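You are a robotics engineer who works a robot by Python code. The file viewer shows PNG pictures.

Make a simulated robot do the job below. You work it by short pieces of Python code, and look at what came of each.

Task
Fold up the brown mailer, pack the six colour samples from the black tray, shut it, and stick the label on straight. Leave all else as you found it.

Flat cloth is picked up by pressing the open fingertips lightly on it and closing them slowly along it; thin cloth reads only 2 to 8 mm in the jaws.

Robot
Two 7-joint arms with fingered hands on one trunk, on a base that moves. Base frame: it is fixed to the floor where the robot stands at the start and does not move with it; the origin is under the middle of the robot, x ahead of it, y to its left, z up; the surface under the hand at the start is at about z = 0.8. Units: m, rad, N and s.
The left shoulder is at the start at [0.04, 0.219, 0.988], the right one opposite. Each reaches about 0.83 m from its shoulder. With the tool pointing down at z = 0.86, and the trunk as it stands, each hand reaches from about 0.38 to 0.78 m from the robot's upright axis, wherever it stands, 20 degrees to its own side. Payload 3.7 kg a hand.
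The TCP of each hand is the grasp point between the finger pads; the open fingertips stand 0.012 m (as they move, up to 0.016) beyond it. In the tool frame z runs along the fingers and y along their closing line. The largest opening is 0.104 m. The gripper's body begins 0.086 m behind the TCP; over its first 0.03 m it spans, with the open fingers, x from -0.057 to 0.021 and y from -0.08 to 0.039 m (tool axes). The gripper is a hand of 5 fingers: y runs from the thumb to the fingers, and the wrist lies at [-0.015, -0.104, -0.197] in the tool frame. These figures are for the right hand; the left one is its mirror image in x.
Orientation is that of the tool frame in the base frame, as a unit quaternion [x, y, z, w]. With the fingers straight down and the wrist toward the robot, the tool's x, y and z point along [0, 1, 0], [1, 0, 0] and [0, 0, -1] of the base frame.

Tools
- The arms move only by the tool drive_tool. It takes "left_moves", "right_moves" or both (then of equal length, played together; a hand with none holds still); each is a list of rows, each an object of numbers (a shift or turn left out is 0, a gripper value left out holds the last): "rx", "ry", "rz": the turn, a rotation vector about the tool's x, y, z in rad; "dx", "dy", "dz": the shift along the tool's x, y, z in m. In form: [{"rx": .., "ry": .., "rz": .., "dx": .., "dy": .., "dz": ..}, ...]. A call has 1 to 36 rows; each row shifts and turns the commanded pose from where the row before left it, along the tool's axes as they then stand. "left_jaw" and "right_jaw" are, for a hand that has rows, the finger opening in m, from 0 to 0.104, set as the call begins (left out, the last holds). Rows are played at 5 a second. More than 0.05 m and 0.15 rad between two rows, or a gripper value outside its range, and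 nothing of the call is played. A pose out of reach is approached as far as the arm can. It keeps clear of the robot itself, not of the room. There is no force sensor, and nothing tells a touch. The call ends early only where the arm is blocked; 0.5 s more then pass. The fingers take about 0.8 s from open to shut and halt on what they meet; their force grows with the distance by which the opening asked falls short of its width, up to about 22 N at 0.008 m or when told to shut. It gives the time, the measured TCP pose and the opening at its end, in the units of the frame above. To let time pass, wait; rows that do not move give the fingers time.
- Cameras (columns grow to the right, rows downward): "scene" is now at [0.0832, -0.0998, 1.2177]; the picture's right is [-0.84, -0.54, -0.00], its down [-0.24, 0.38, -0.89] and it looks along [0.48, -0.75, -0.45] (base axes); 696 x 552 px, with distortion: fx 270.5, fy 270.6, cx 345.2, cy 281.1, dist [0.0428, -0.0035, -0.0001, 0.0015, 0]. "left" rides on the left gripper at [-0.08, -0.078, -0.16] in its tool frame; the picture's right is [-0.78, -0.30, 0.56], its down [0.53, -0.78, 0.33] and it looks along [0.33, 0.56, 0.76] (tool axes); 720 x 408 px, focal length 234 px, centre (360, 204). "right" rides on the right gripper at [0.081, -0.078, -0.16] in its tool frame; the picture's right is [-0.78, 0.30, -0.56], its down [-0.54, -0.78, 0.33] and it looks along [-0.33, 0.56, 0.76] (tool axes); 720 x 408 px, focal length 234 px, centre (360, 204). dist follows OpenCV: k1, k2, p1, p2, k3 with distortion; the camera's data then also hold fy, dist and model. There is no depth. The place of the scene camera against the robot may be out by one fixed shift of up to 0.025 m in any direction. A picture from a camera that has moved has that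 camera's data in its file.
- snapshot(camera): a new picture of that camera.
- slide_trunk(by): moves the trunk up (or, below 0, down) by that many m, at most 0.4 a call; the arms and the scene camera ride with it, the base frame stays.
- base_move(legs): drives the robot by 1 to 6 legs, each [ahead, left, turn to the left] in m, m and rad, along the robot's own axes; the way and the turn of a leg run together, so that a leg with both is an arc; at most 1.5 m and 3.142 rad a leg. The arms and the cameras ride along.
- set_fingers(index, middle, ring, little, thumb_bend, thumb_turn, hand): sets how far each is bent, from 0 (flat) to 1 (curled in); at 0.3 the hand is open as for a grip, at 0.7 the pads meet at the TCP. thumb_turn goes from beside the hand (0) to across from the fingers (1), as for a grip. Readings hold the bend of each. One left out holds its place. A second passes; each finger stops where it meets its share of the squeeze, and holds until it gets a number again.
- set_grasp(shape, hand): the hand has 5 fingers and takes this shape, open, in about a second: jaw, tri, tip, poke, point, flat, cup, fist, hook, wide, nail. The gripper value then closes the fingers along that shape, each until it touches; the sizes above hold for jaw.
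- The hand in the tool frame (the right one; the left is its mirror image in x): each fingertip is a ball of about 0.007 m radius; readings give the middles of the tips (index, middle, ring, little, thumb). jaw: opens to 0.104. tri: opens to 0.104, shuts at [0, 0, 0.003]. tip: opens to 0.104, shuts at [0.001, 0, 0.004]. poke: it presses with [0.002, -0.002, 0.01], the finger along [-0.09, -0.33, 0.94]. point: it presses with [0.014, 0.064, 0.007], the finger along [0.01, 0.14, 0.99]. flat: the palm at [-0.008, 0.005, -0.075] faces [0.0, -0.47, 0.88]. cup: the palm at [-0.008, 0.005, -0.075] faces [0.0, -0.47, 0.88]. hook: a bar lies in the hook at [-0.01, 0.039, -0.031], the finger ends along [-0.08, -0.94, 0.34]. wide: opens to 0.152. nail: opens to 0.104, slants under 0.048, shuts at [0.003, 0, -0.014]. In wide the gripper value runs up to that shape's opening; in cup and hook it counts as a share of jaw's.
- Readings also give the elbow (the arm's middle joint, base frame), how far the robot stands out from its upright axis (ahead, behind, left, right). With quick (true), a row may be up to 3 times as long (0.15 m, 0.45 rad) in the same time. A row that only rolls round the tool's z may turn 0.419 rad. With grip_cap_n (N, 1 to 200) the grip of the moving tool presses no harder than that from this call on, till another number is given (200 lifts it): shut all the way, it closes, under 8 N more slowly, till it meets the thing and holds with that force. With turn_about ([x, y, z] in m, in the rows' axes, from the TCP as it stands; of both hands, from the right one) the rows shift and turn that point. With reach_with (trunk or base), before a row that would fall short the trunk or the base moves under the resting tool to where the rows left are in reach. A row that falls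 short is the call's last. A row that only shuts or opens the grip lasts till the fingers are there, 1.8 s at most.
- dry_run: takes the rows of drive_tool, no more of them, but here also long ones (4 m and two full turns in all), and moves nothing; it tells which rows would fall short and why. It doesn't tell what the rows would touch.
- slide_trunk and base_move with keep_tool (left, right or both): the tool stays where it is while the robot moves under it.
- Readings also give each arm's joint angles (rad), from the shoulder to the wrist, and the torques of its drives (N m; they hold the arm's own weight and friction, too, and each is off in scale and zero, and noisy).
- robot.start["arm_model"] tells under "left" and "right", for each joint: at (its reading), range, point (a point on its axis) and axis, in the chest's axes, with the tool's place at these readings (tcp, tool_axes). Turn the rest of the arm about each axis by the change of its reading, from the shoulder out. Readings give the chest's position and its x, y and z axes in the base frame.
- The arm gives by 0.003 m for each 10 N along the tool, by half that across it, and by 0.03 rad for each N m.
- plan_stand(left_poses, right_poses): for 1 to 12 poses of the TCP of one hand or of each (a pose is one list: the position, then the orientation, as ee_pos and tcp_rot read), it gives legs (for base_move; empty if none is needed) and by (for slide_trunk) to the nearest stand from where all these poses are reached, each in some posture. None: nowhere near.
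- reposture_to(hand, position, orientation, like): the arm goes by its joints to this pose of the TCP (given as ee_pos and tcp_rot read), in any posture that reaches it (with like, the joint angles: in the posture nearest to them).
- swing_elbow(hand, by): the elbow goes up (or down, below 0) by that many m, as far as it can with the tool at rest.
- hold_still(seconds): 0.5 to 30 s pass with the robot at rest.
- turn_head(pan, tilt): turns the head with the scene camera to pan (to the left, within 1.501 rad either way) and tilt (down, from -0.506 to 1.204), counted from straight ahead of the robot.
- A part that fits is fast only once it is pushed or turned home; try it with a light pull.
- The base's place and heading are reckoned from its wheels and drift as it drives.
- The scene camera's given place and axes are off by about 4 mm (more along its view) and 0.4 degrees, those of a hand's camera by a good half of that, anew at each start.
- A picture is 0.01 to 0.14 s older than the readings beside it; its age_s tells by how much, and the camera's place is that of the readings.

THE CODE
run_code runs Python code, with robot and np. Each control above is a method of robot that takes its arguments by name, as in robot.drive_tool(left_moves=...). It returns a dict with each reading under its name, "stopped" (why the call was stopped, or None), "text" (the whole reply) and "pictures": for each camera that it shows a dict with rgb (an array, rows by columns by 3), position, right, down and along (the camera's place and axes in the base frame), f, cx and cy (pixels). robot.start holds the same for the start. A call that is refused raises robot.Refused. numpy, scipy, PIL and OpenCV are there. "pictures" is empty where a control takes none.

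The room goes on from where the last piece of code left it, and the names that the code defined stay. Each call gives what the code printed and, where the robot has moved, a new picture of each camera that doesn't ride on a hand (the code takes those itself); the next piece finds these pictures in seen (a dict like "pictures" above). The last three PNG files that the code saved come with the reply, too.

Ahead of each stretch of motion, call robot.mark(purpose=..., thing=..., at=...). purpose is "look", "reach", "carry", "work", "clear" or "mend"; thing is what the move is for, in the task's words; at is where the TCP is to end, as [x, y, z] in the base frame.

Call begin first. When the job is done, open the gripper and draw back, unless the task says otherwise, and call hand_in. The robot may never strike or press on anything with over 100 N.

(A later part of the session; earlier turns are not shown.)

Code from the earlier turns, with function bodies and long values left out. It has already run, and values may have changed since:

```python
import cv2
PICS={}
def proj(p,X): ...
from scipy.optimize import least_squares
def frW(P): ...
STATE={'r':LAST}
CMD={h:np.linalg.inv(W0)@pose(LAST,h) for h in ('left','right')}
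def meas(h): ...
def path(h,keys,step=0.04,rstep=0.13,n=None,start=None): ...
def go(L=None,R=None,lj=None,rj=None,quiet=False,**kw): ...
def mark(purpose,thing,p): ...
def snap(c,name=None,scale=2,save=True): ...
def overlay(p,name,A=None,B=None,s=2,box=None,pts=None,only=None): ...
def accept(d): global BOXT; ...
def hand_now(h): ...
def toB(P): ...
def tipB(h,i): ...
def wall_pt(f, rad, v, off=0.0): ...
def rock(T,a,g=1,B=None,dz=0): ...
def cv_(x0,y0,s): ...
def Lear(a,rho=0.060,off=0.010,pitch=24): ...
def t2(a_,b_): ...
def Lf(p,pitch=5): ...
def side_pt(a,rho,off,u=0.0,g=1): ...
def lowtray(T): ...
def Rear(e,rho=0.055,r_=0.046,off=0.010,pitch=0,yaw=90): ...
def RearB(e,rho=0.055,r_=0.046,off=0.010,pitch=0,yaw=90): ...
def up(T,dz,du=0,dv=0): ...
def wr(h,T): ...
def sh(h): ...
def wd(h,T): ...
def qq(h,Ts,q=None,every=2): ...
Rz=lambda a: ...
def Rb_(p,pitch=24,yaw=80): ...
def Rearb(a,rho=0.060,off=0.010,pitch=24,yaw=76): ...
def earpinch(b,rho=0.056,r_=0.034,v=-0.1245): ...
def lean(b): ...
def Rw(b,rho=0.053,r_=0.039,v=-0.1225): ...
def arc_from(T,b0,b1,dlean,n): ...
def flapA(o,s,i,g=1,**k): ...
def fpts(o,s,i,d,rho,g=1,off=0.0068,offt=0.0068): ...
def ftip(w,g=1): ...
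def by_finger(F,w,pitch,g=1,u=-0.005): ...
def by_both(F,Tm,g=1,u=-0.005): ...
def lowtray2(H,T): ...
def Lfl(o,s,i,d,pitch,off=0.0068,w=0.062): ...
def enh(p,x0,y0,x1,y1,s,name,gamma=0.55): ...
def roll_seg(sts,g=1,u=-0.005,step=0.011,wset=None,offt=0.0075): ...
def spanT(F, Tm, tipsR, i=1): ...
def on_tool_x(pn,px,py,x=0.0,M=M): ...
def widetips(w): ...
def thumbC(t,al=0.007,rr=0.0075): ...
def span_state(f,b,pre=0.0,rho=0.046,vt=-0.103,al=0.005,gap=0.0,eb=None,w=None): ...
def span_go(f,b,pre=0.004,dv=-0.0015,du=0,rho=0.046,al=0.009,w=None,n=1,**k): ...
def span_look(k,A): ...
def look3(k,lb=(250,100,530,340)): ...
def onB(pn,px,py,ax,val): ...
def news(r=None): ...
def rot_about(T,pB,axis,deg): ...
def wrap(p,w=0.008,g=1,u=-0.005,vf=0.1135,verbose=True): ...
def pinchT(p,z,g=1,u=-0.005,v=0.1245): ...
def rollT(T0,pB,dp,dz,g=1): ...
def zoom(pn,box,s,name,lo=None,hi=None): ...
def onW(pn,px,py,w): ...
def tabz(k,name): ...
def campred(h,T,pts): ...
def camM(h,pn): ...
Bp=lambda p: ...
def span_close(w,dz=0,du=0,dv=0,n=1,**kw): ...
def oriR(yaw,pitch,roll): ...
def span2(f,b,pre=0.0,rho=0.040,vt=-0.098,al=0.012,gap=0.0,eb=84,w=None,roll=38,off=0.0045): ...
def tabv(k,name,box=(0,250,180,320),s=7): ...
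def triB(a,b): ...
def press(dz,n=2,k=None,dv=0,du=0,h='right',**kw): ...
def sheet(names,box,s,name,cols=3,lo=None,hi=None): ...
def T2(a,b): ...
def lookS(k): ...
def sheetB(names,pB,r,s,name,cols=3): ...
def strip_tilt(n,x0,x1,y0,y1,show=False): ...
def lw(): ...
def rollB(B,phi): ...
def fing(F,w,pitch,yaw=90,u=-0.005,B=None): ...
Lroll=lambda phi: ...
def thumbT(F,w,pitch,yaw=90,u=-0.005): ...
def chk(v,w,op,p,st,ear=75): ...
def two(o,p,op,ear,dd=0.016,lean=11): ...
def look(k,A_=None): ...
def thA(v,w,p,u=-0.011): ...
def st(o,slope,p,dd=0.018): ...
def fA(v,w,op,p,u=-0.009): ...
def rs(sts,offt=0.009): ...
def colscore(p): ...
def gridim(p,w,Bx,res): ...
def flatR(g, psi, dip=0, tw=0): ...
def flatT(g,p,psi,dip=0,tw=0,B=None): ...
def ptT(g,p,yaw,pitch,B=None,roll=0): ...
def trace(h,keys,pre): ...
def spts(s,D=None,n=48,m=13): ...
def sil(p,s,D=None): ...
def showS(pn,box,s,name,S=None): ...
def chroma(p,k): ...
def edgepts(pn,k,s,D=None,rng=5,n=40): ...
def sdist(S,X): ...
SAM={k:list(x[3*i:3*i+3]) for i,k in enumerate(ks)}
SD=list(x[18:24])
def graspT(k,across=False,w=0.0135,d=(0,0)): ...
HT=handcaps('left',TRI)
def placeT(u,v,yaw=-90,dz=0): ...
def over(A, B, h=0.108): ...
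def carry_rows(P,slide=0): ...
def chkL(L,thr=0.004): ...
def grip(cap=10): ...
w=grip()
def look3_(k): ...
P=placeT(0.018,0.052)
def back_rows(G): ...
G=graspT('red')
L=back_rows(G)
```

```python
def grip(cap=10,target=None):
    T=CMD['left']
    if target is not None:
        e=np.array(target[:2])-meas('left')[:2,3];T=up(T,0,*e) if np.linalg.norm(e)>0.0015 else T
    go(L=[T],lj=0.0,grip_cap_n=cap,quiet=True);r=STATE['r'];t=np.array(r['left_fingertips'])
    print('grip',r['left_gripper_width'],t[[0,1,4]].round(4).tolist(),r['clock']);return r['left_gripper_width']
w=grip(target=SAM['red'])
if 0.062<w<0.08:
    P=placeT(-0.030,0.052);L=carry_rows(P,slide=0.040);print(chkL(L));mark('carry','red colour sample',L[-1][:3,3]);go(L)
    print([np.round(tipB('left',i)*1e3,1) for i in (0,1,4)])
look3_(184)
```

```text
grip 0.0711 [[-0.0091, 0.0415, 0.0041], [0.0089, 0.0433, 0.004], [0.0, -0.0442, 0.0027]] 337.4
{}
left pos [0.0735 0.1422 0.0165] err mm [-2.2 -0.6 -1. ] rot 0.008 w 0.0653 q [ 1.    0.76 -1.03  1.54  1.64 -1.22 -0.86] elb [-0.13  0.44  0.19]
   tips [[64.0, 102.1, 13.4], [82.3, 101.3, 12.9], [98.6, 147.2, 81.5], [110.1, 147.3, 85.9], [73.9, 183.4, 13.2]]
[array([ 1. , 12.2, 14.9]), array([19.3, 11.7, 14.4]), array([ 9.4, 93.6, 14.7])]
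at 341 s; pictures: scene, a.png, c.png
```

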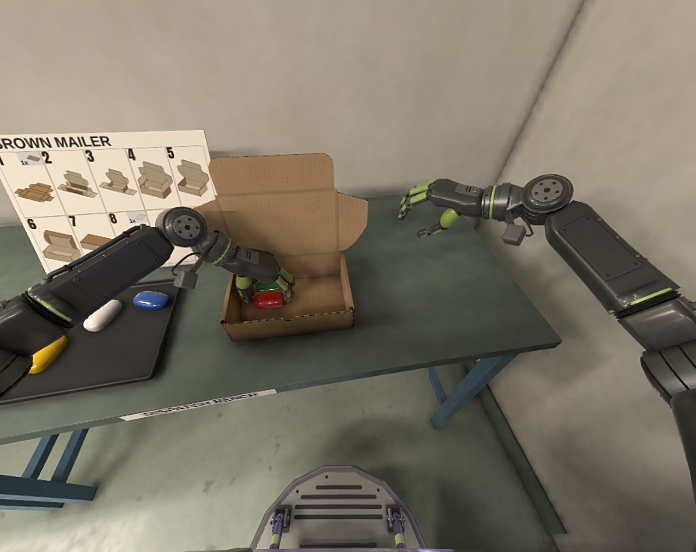

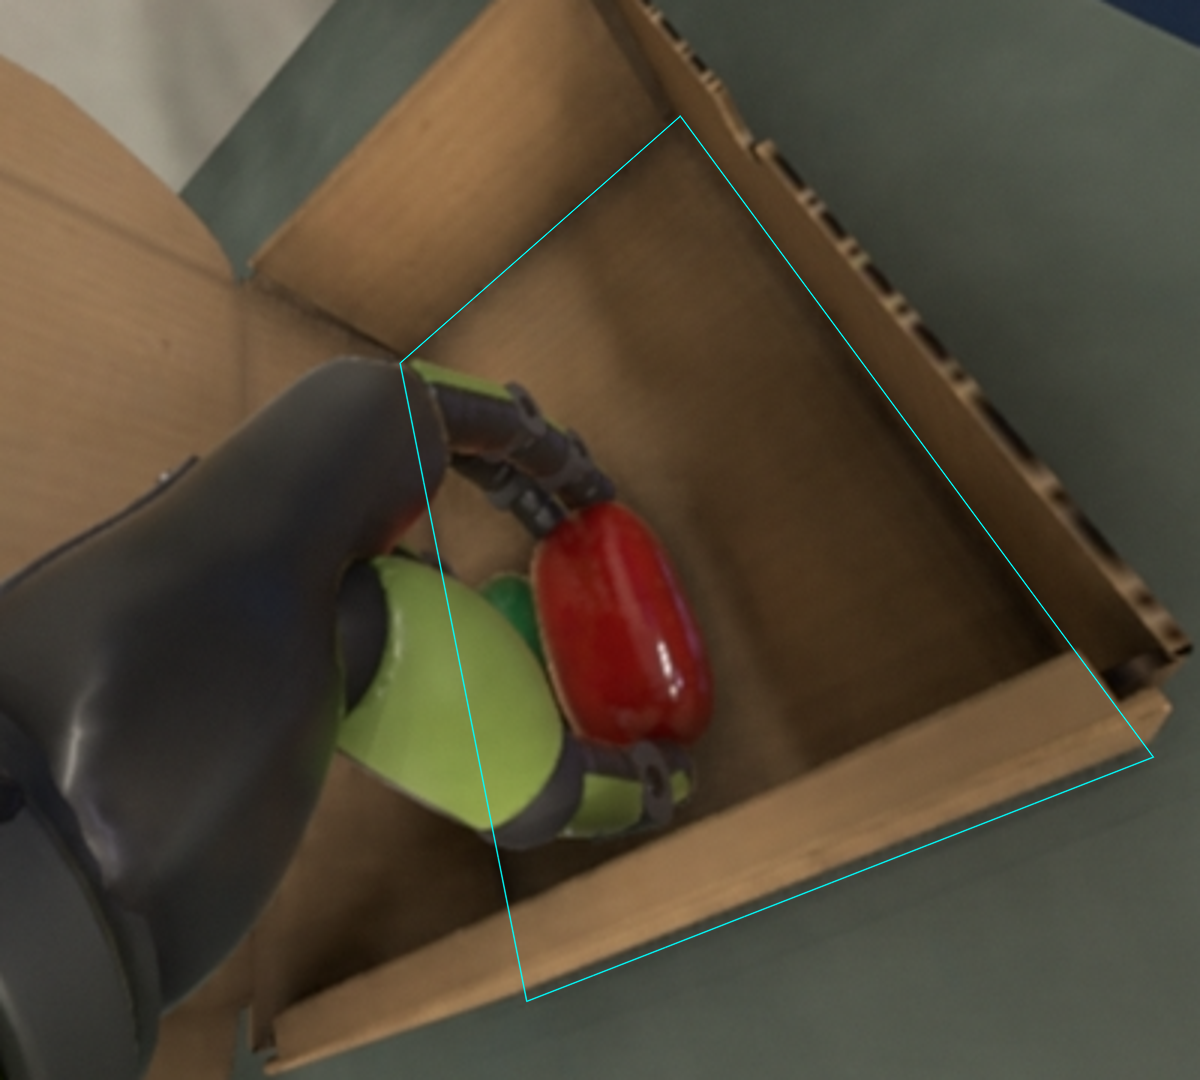

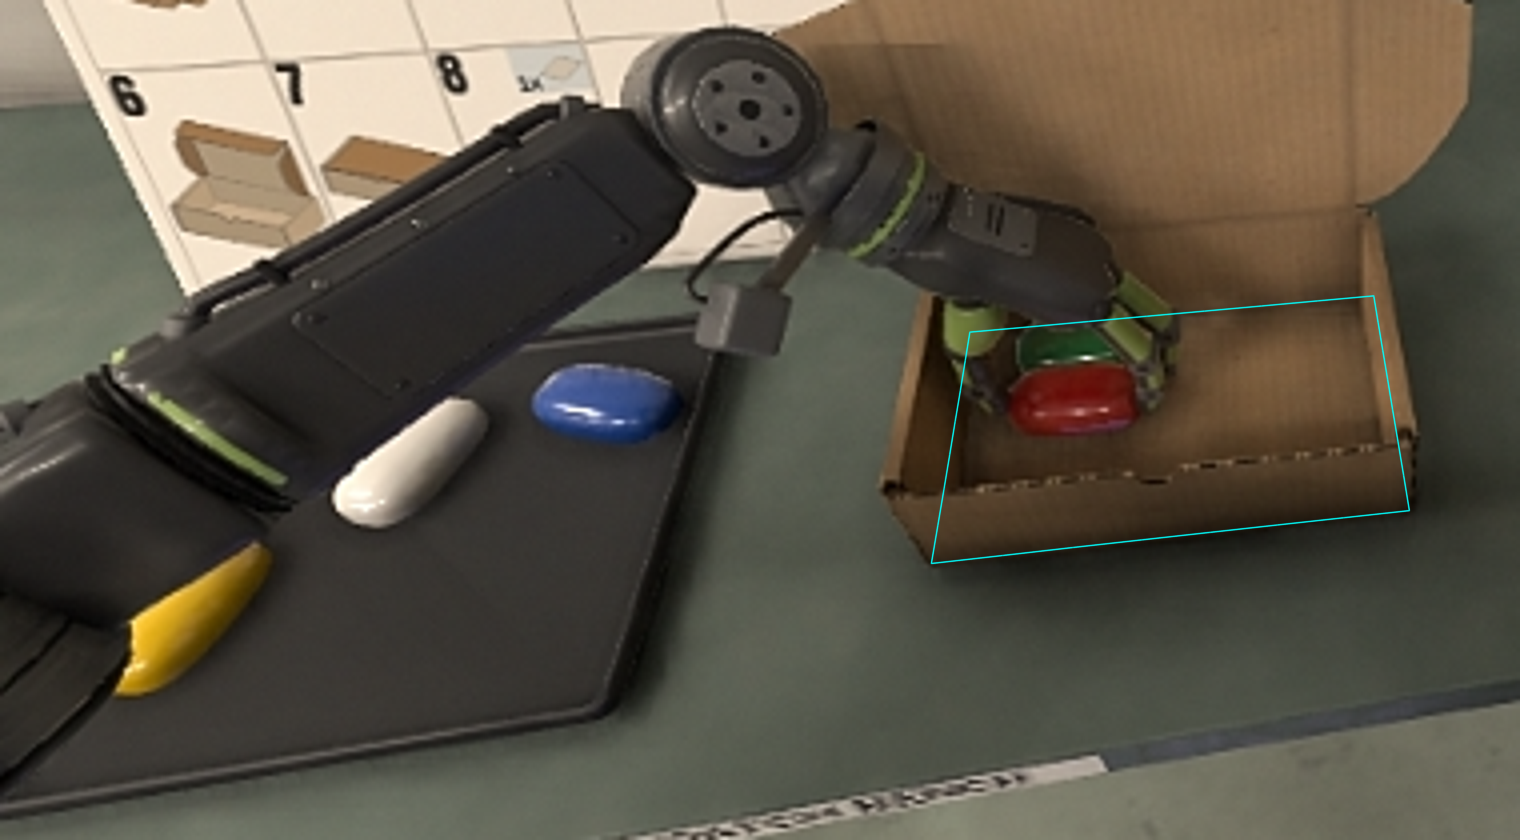

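```python
G=graspT('white');L=back_rows(G);print(len(L),chkL(L))
mark('reach','white colour sample',G[:3,3]);go(L,lj=0.085)
snap('left','l185',save=False);snap('scene','s185',save=False)
showS('l185',(250,120,520,408),3,'a');overlay(PICS['s185'],'c',s=4,box=(0,200,380,410),only=['base'])
```

```text
16 {}
left pos [0.0919 0.4913 0.0136] err mm [ 0.5 -0.3 -1.9] rot 0.013 w 0.0852 q [ 0.69  1.5  -0.97  1.59  1.56 -0.64 -0.07] elb [-0.28  0.58  0.29]
   tips [[137.8, 470.0, 9.1], [141.0, 487.0, 10.0], [90.9, 518.3, 68.4], [93.6, 530.1, 74.8], [42.3, 504.3, 10.6]]
at 345 s; pictures: scene, a.png, c.png
```

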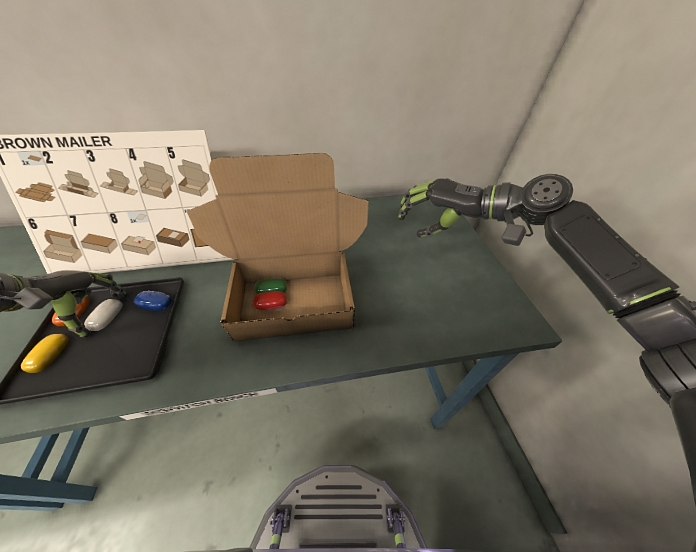

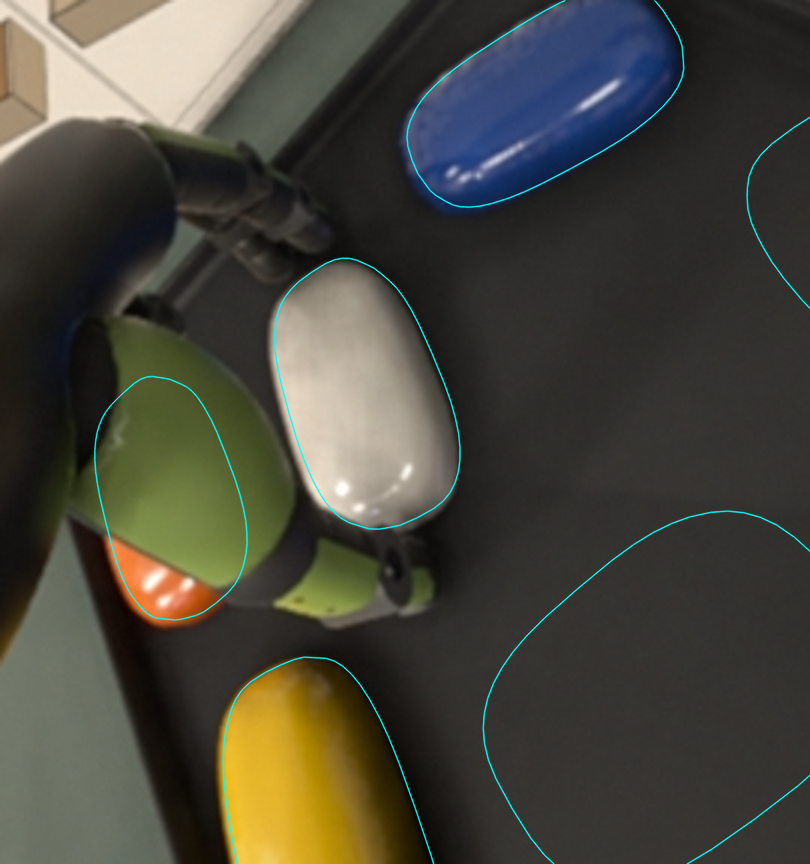

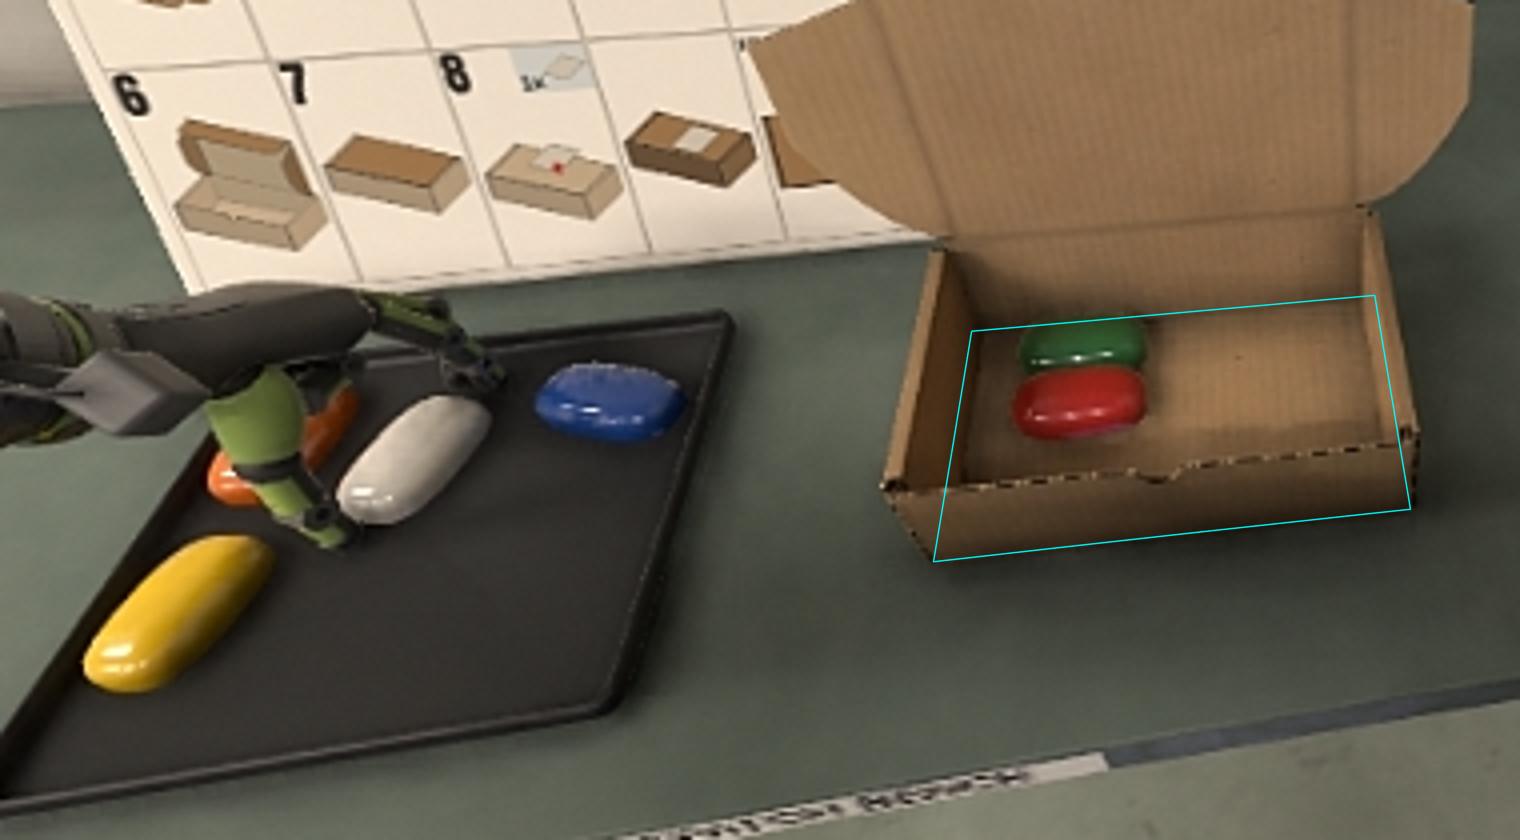

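```python
w=grip(target=np.array(SAM['white'][:2])+[0,0.001])
if 0.062<w<0.08:
    P=placeT(-0.038,0.052);L=carry_rows(P,slide=0.006);print(chkL(L));mark('carry','white colour sample',L[-1][:3,3]);go(L)
    print([np.round(tipB('left',i)*1e3,1) for i in (0,1,4)])
look3_(186)
```

```text
grip 0.0735 [[-0.0092, 0.0433, 0.004], [0.009, 0.0442, 0.0037], [0.0002, -0.0442, 0.0027]] 346.1
{}
left pos [0.0344 0.1442 0.0155] err mm [ 0.6  0.6 -2. ] rot 0.009 w 0.0002 q [ 0.95  0.85 -1.04  1.74  1.61 -1.16 -0.75] elb [-0.15  0.46  0.19]
   tips [[26.4, 139.4, 11.8], [43.2, 140.1, 11.8], [58.3, 151.5, 78.9], [69.8, 151.3, 83.8], [34.9, 146.2, 12.3]]
[array([-37.3,  48.7,  13.3]), array([-20.5,  49.8,  13.3]), array([-28.9,  55.6,  13.8])]
at 350 s; pictures: scene, a.png, c.png
```

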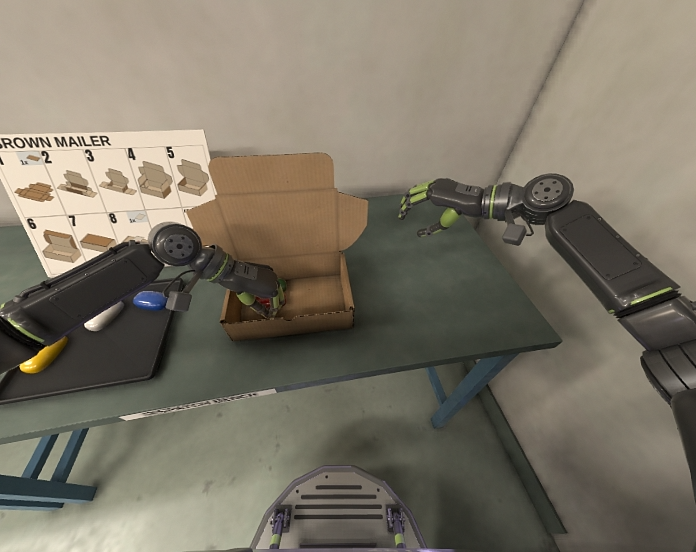

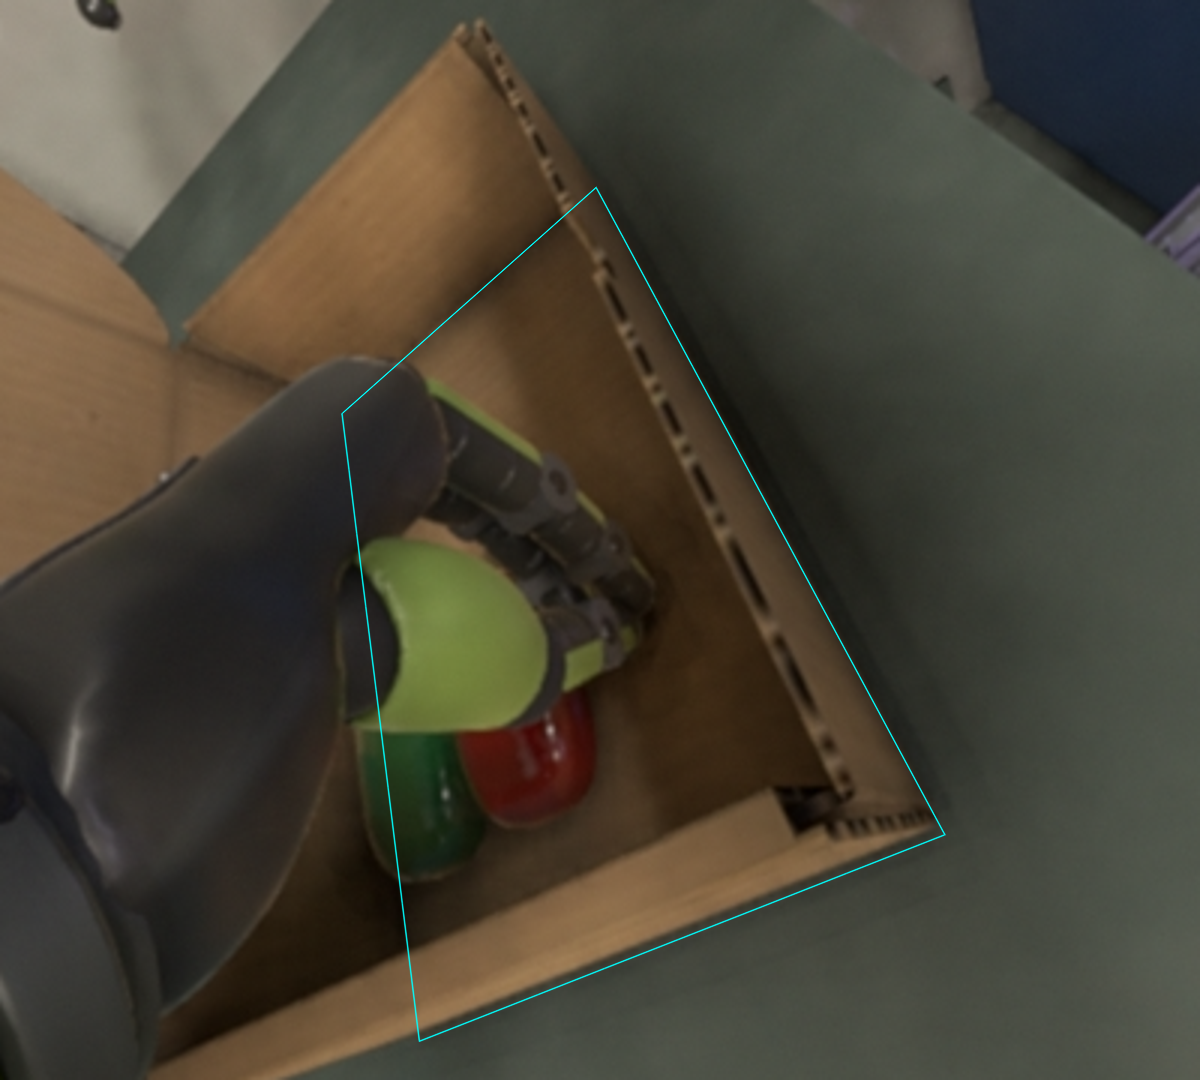

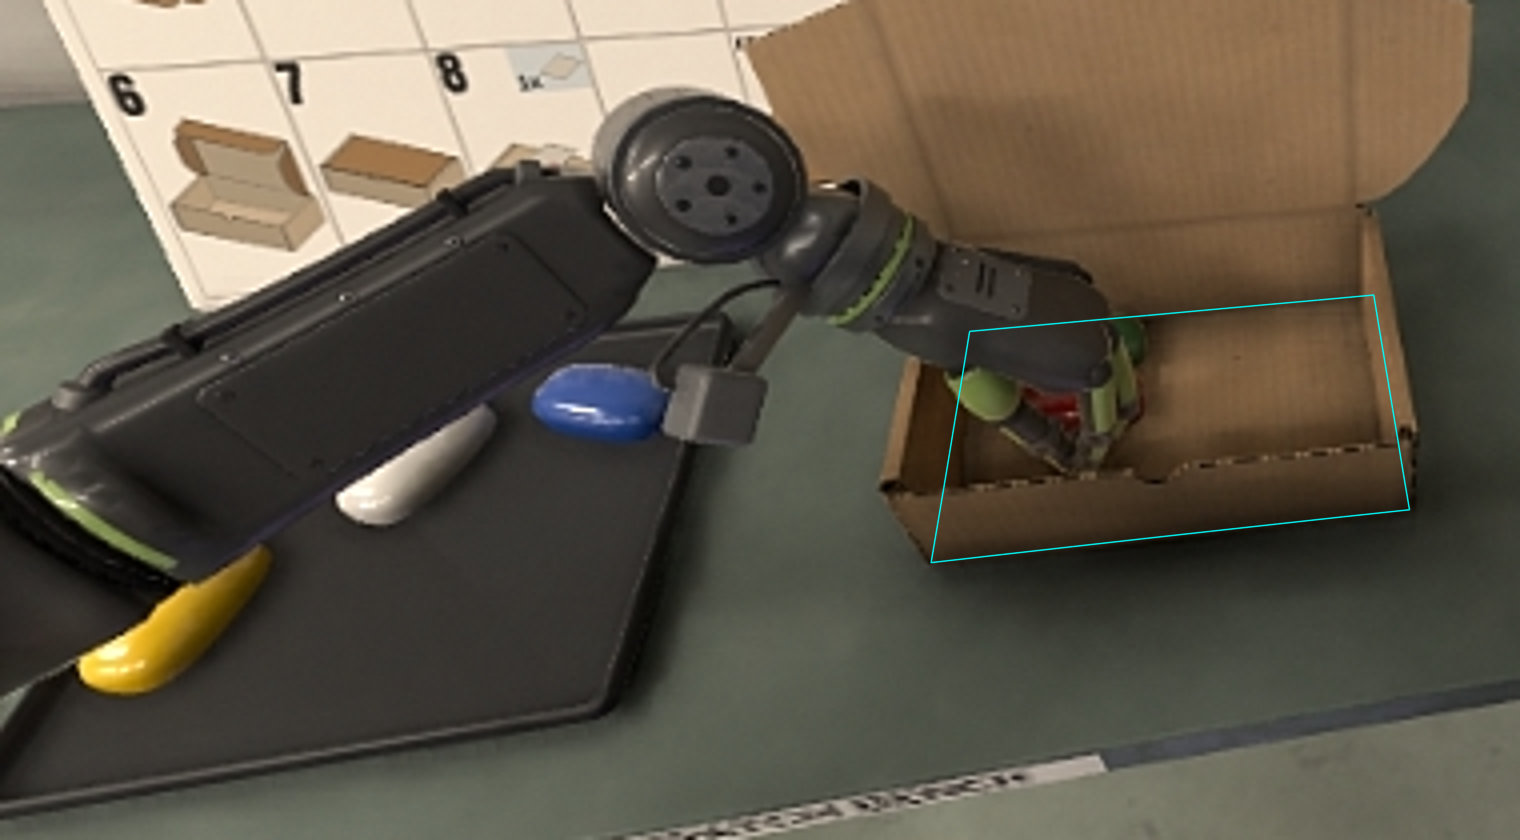

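```python
def fitS(pn,k,s0,free_yaw=True):
    s=np.array(s0,float)
    for it in range(3):
        E=edgepts(pn,k,s)
        r=least_squares(lambda x:np.r_[sdist((lambda uv:uv[cv2.convexHull(uv.astype(np.float32),returnPoints=False)[:,0]])(proj(PICS[pn],frW(spts(x)))),E),(x[2]-s0[2])/20],s,loss='soft_l1',f_scale=0.5,x_scale=[0.002,0.002,2]);s=r.x
    print(pn,k,s.round(4),len(E),round(np.abs(r.fun).mean(),2));return s
a=fitS('s185','white',SAM['white']);b=fitS('s186','white',a);c_=fitS('l185','white',SAM['white'])
a2=fitS('s185','blue',SAM['blue']);b2=fitS('s186','blue',a2);c2_=fitS('l185','blue',SAM['blue'])
```

```text
s185 white [  0.0848   0.4925 -15.5144] 40 0.24
s186 white [  0.0851   0.4899 -21.3177] 26 1.29
l185 white [  0.0895   0.4919 -14.3667] 39 0.72
s185 blue [ 0.1081  0.4038 71.4369] 40 0.22
s186 blue [ 0.1085  0.4053 68.173 ] 35 0.21
l185 blue [ 0.1128  0.4046 70.1645] 40 0.71
at 350 s; pictures: none, as the robot has not moved
```

```python
SAM['white']=[0.0895,0.4905,-19]
for k in ('blue','yellow','orange'):SAM[k][1]+=0.0012;SAM[k][0]-=0.0005
G=graspT('white',d=(-0.002,-0.0007));L=back_rows(G)[1:];L[0]=up(L[0],0.008,-0.003);print(len(L),chkL(L))
mark('mend','white colour sample',G[:3,3]);go(L,lj=0.088)
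snap('left','l187',save=False);snap('scene','s187',save=False)
s=fitS('l187','white',SAM['white'])
showS('l187',(250,120,520,408),3,'a',{'w':s});overlay(PICS['s187'],'c',s=4,box=(0,200,380,410),only=['base'])
```

```text
15 {}
left pos [0.0902 0.4913 0.0133] err mm [ 0.7  0.5 -2.2] rot 0.008 w 0.0859 q [ 0.7   1.5  -0.97  1.57  1.64 -0.65 -0.2 ] elb [-0.29  0.58  0.3 ]
   tips [[135.3, 466.3, 9.5], [141.6, 483.1, 9.9], [91.5, 517.8, 67.9], [94.5, 529.5, 74.9], [41.4, 508.2, 9.6]]
l187 white [  0.0875   0.4881 -19.7762] 40 0.67
at 353 s; pictures: scene, a.png, c.png
```

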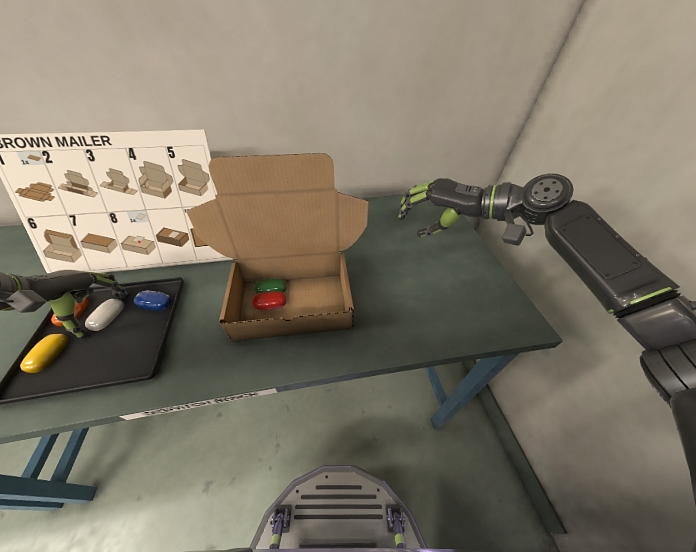

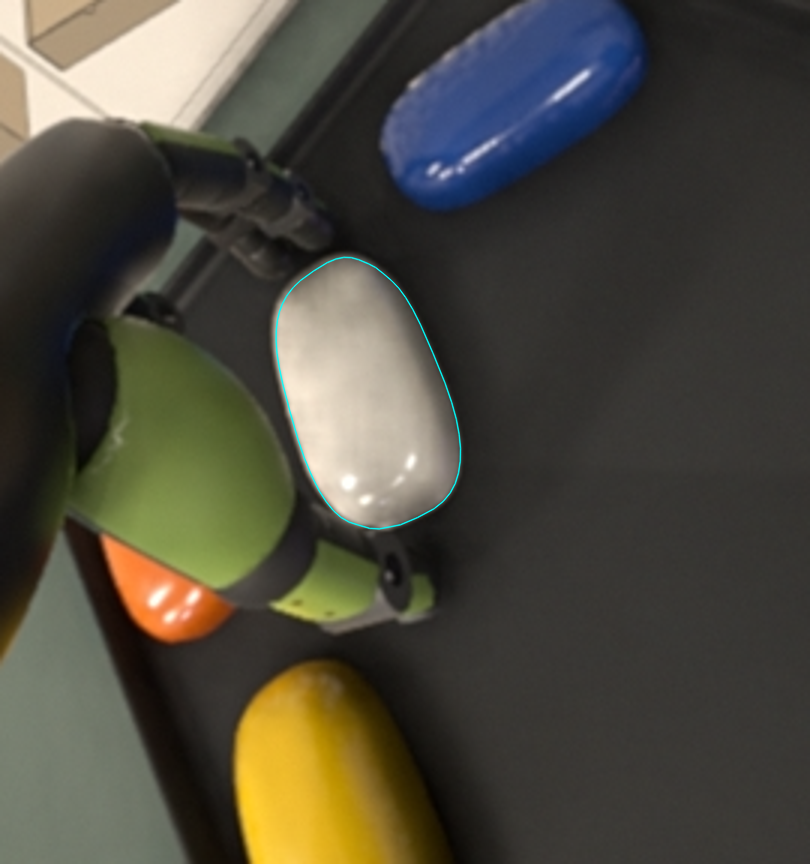

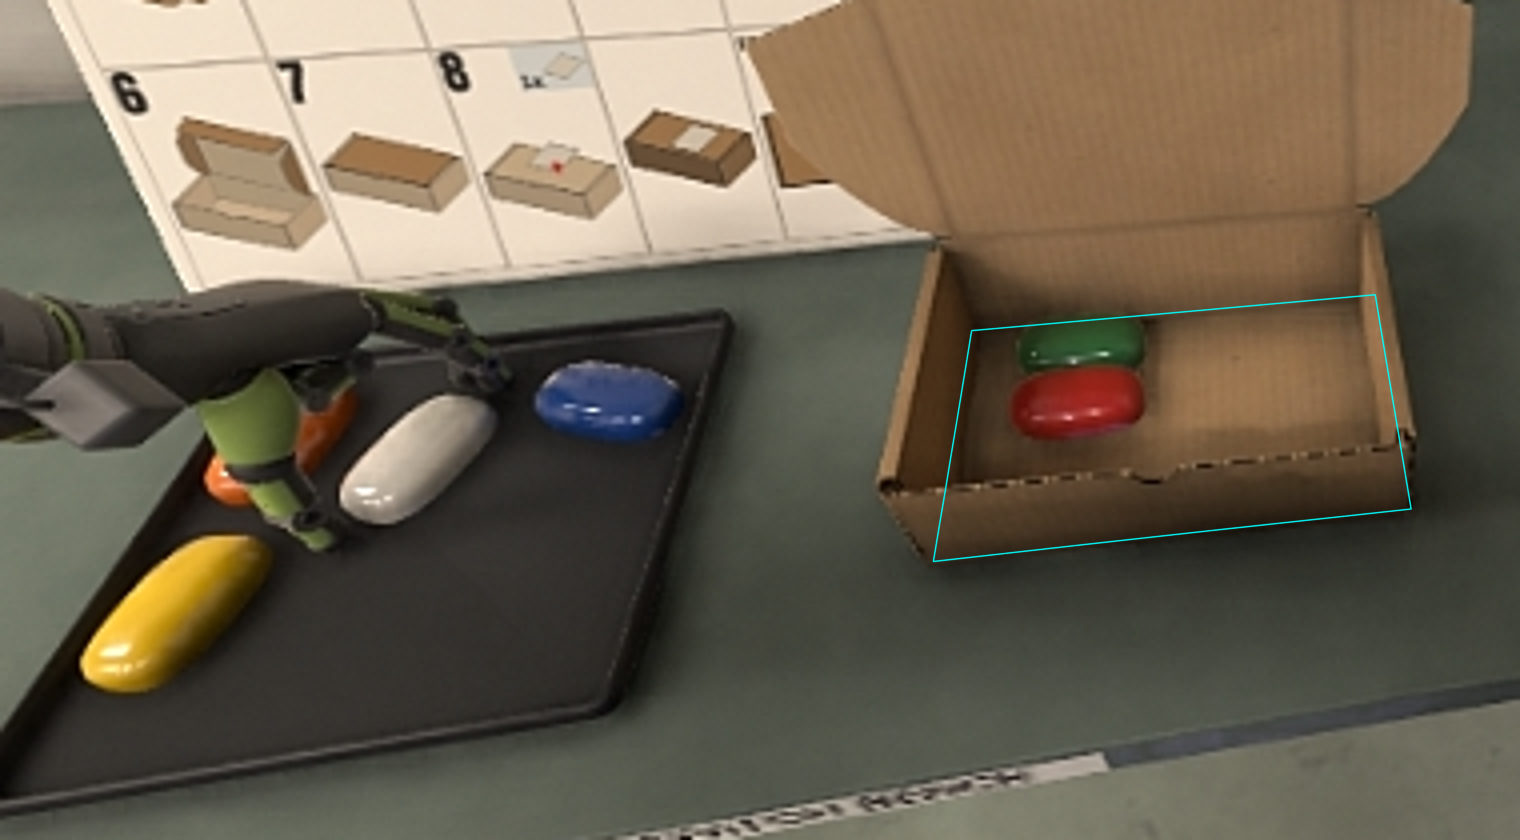

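```python
def grip(cap=10,target=None,wmax=0.0685):
    T=CMD['left']
    if target is not None:
        e=np.array(target[:2])-meas('left')[:2,3]
        if np.linalg.norm(e)>0.002:T=up(T,0,*e);go(L=[T],quiet=True)
    go(L=[T],lj=0.0,grip_cap_n=cap,quiet=True)
    for i in range(2):
        if STATE['r']['left_gripper_width']>wmax:go(L=[T]*2,quiet=True)
    r=STATE['r'];t=np.array(r['left_fingertips'])
    print('grip',r['left_gripper_width'],t[[0,1,4]].round(4).tolist(),r['clock']);return r['left_gripper_width']
def back_rows(G):
    A=CMD['left'];K=over(A,G)
    keys=[K(0,0.098,0),K(0.1,0.110,0.1),K(0.55,0.104,0.65),K(0.92,0.065,0.95),up(G,0.035),up(G,0.02)]
    return [A,up(A,0.012)]+path('left',keys,start=up(A,0.012),step=0.045,rstep=0.14)+[up(G,0.008),G]
accept({'v':0.0918,'u':0.063,'yaw':-1.4})
w=grip(target=[0.0885,0.4888])
if 0.062<w<0.0685:
    P=placeT(-0.038,0.050);L=carry_rows(P,slide=0.006);print(chkL(L));mark('carry','white colour sample',L[-1][:3,3]);go(L)
    print([np.round(tipB('left',i)*1e3,1) for i in (0,1,4)])
look3_(188)
```

```text
grip 0.0675 [[-0.0089, 0.0414, 0.005], [0.0089, 0.0416, 0.0037], [0.0001, -0.0431, 0.0024]] 355.7
{}
left pos [0.0338 0.1419 0.0157] err mm [-0.4 -1.7 -1.8] rot 0.01 w 0.0651 q [ 0.94  0.84 -1.03  1.73  1.61 -1.17 -0.76] elb [-0.15  0.46  0.19]
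   tips [[23.5, 102.0, 12.6], [42.2, 100.6, 12.3], [58.4, 145.4, 81.9], [70.6, 147.9, 85.9], [34.4, 182.7, 12.1]]
[array([-39.7,   9.2,  14.1]), array([-21. ,   8.3,  13.8]), array([-30.8,  90.2,  13.6])]
at 360 s; pictures: scene, a.png, c.png
```

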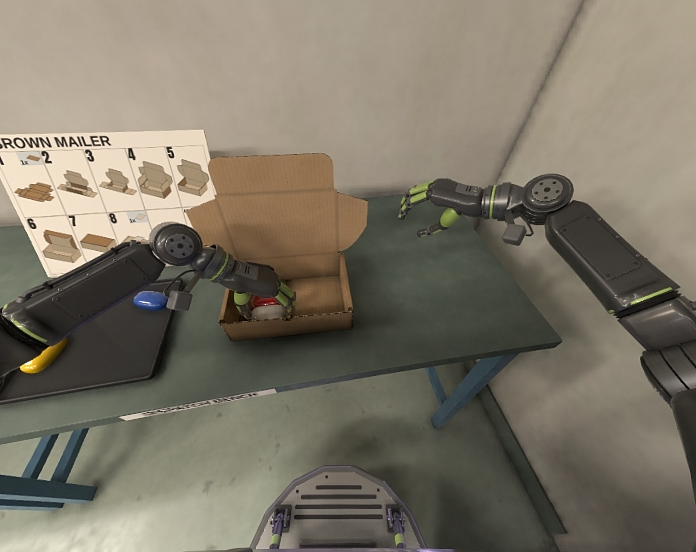

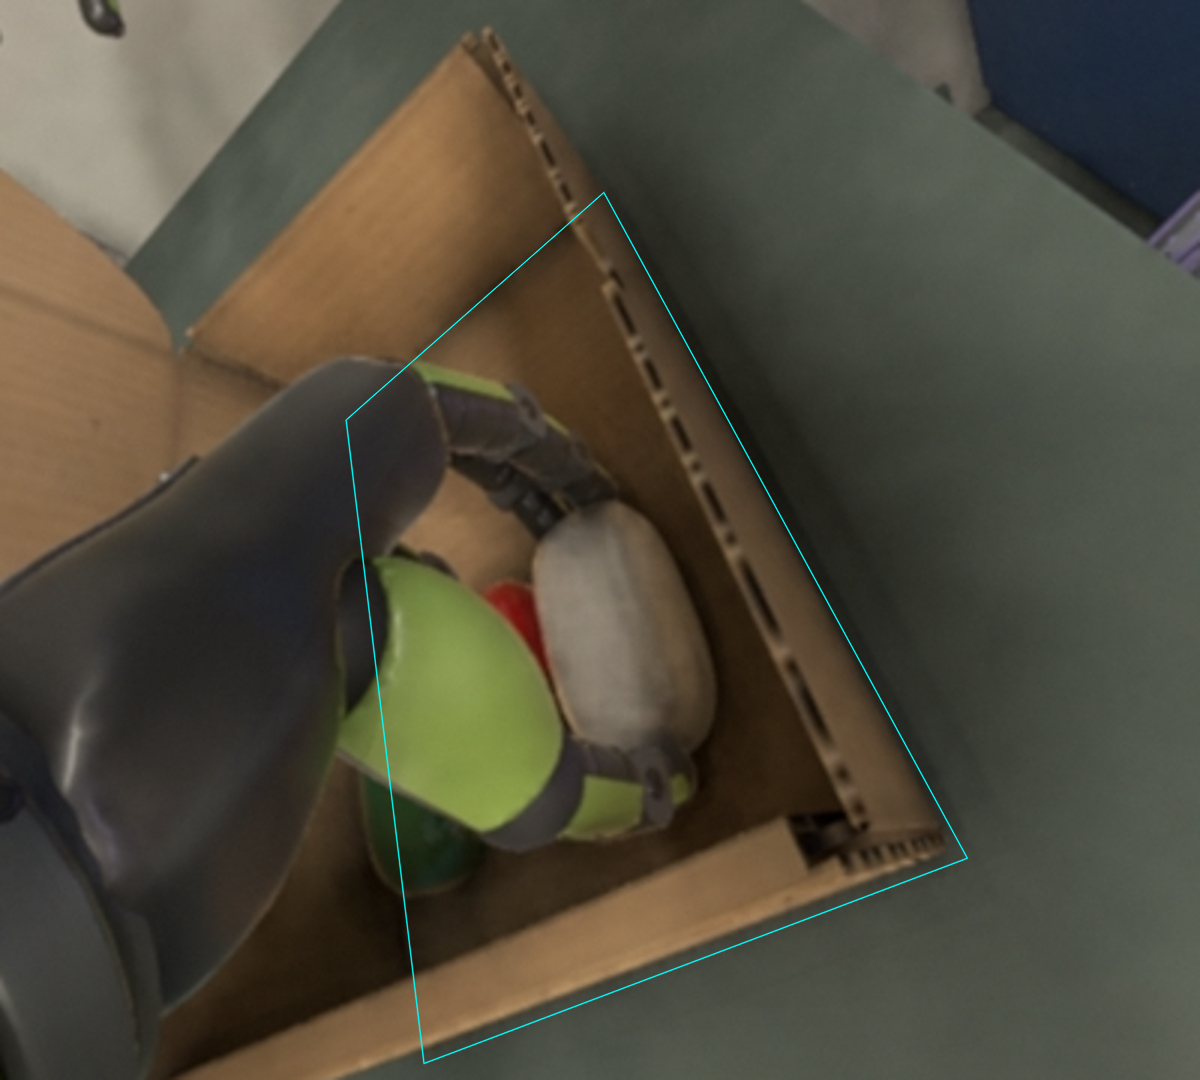

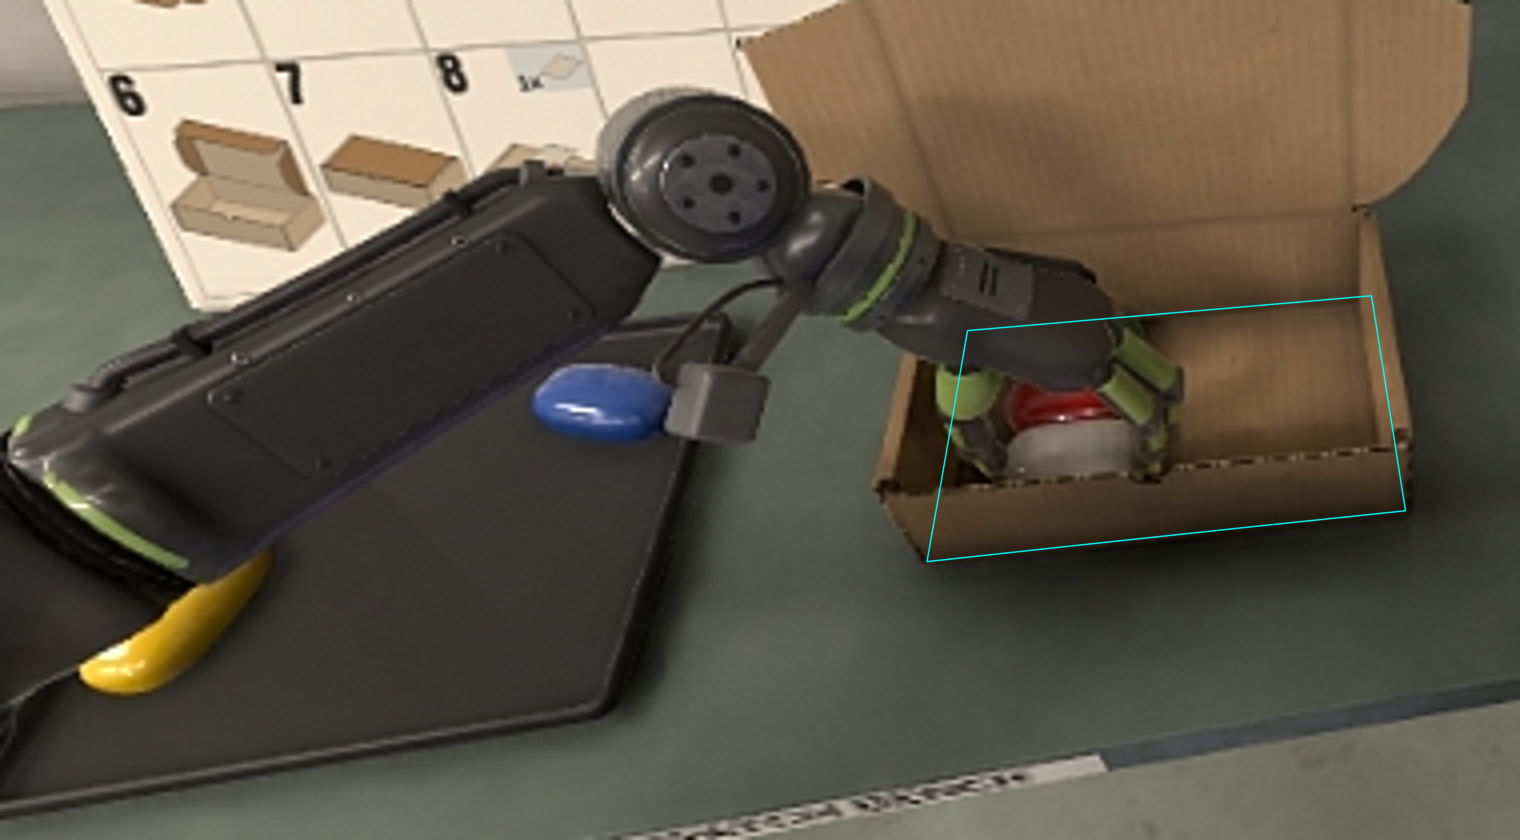

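```python
G=graspT('blue',across=True,d=(-0.002,-0.001));L=back_rows(G);print(len(L),chkL(L),[round(T[2,3],3) for T in L])
L=[up(T,0,0,-0.003) if 2<=i<=4 else T for i,T in enumerate(L)]
mark('reach','blue colour sample',G[:3,3]);go(L[:4],lj=0.080,quiet=True);go(L[4:],lj=0.058)
snap('left','l189',save=False);snap('scene','s189',save=False)
s=fitS('l189','blue',SAM['blue'])
showS('l189',(250,120,520,408),3,'a',{'w':s});overlay(PICS['s189'],'c',s=4,box=(0,200,380,410),only=['base'])
P=placeT(0.018,-0.048,yaw=0);L=carry_rows(P);HT0=HT;HT=hand_now('left');print(chkL(L));HT=HT0;qq('left',L,every=3);
```

```text
15 {} [np.float64(0.018), np.float64(0.03), np.float64(0.075), np.float64(0.107), np.float64(0.11), np.float64(0.109), np.float64(0.108), np.float64(0.107), np.float64(0.105), np.float64(0.1), np.float64(0.086), np.float64(0.066), np.float64(0.036), np.float64(0.024), np.float64(0.016)]
left pos [0.1109 0.4062 0.0136] err mm [-2.   2.  -1.9] rot 0.009 w 0.0578 q [ 0.75  1.35 -0.94  1.68  1.32 -0.76  0.11] elb [-0.25  0.56  0.26]
   tips [[142.0, 386.1, 10.4], [147.8, 402.2, 9.4], [113.5, 432.7, 68.0], [115.6, 443.2, 74.9], [76.6, 419.5, 10.5]]
l189 blue [ 0.1106  0.4015 70.314 ] 35 0.41
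{'m0-wL': (2, 5), 'm1-wL': (3, 5)}
0 [0.113 0.404 0.026] wd 0.437 [ 0.78  1.34 -0.93  1.69  1.31 -0.82  0.13]  margin 0.82
3 [0.106 0.321 0.104] wd 0.385 [ 0.97  1.23 -0.88  1.92  1.1  -1.18  0.54]  margin 0.59
6 [0.095 0.197 0.108] wd 0.361 [ 1.07  0.88 -0.98  2.01  0.83 -1.51  0.94]  margin 0.5
9 [0.084 0.073 0.107] wd 0.388 [ 1.16  0.48 -1.1   1.9   0.65 -1.74  1.2 ]  margin 0.26
12 [0.082 0.044 0.026] wd 0.411 [ 1.04  0.41 -1.22  1.8   0.49 -1.63  1.29]  margin 0.38
13 [0.082 0.044 0.018] wd 0.412 [ 1.03  0.41 -1.23  1.79  0.47 -1.61  1.29]  margin 0.4
at 364 s; pictures: scene, a.png, c.png
```

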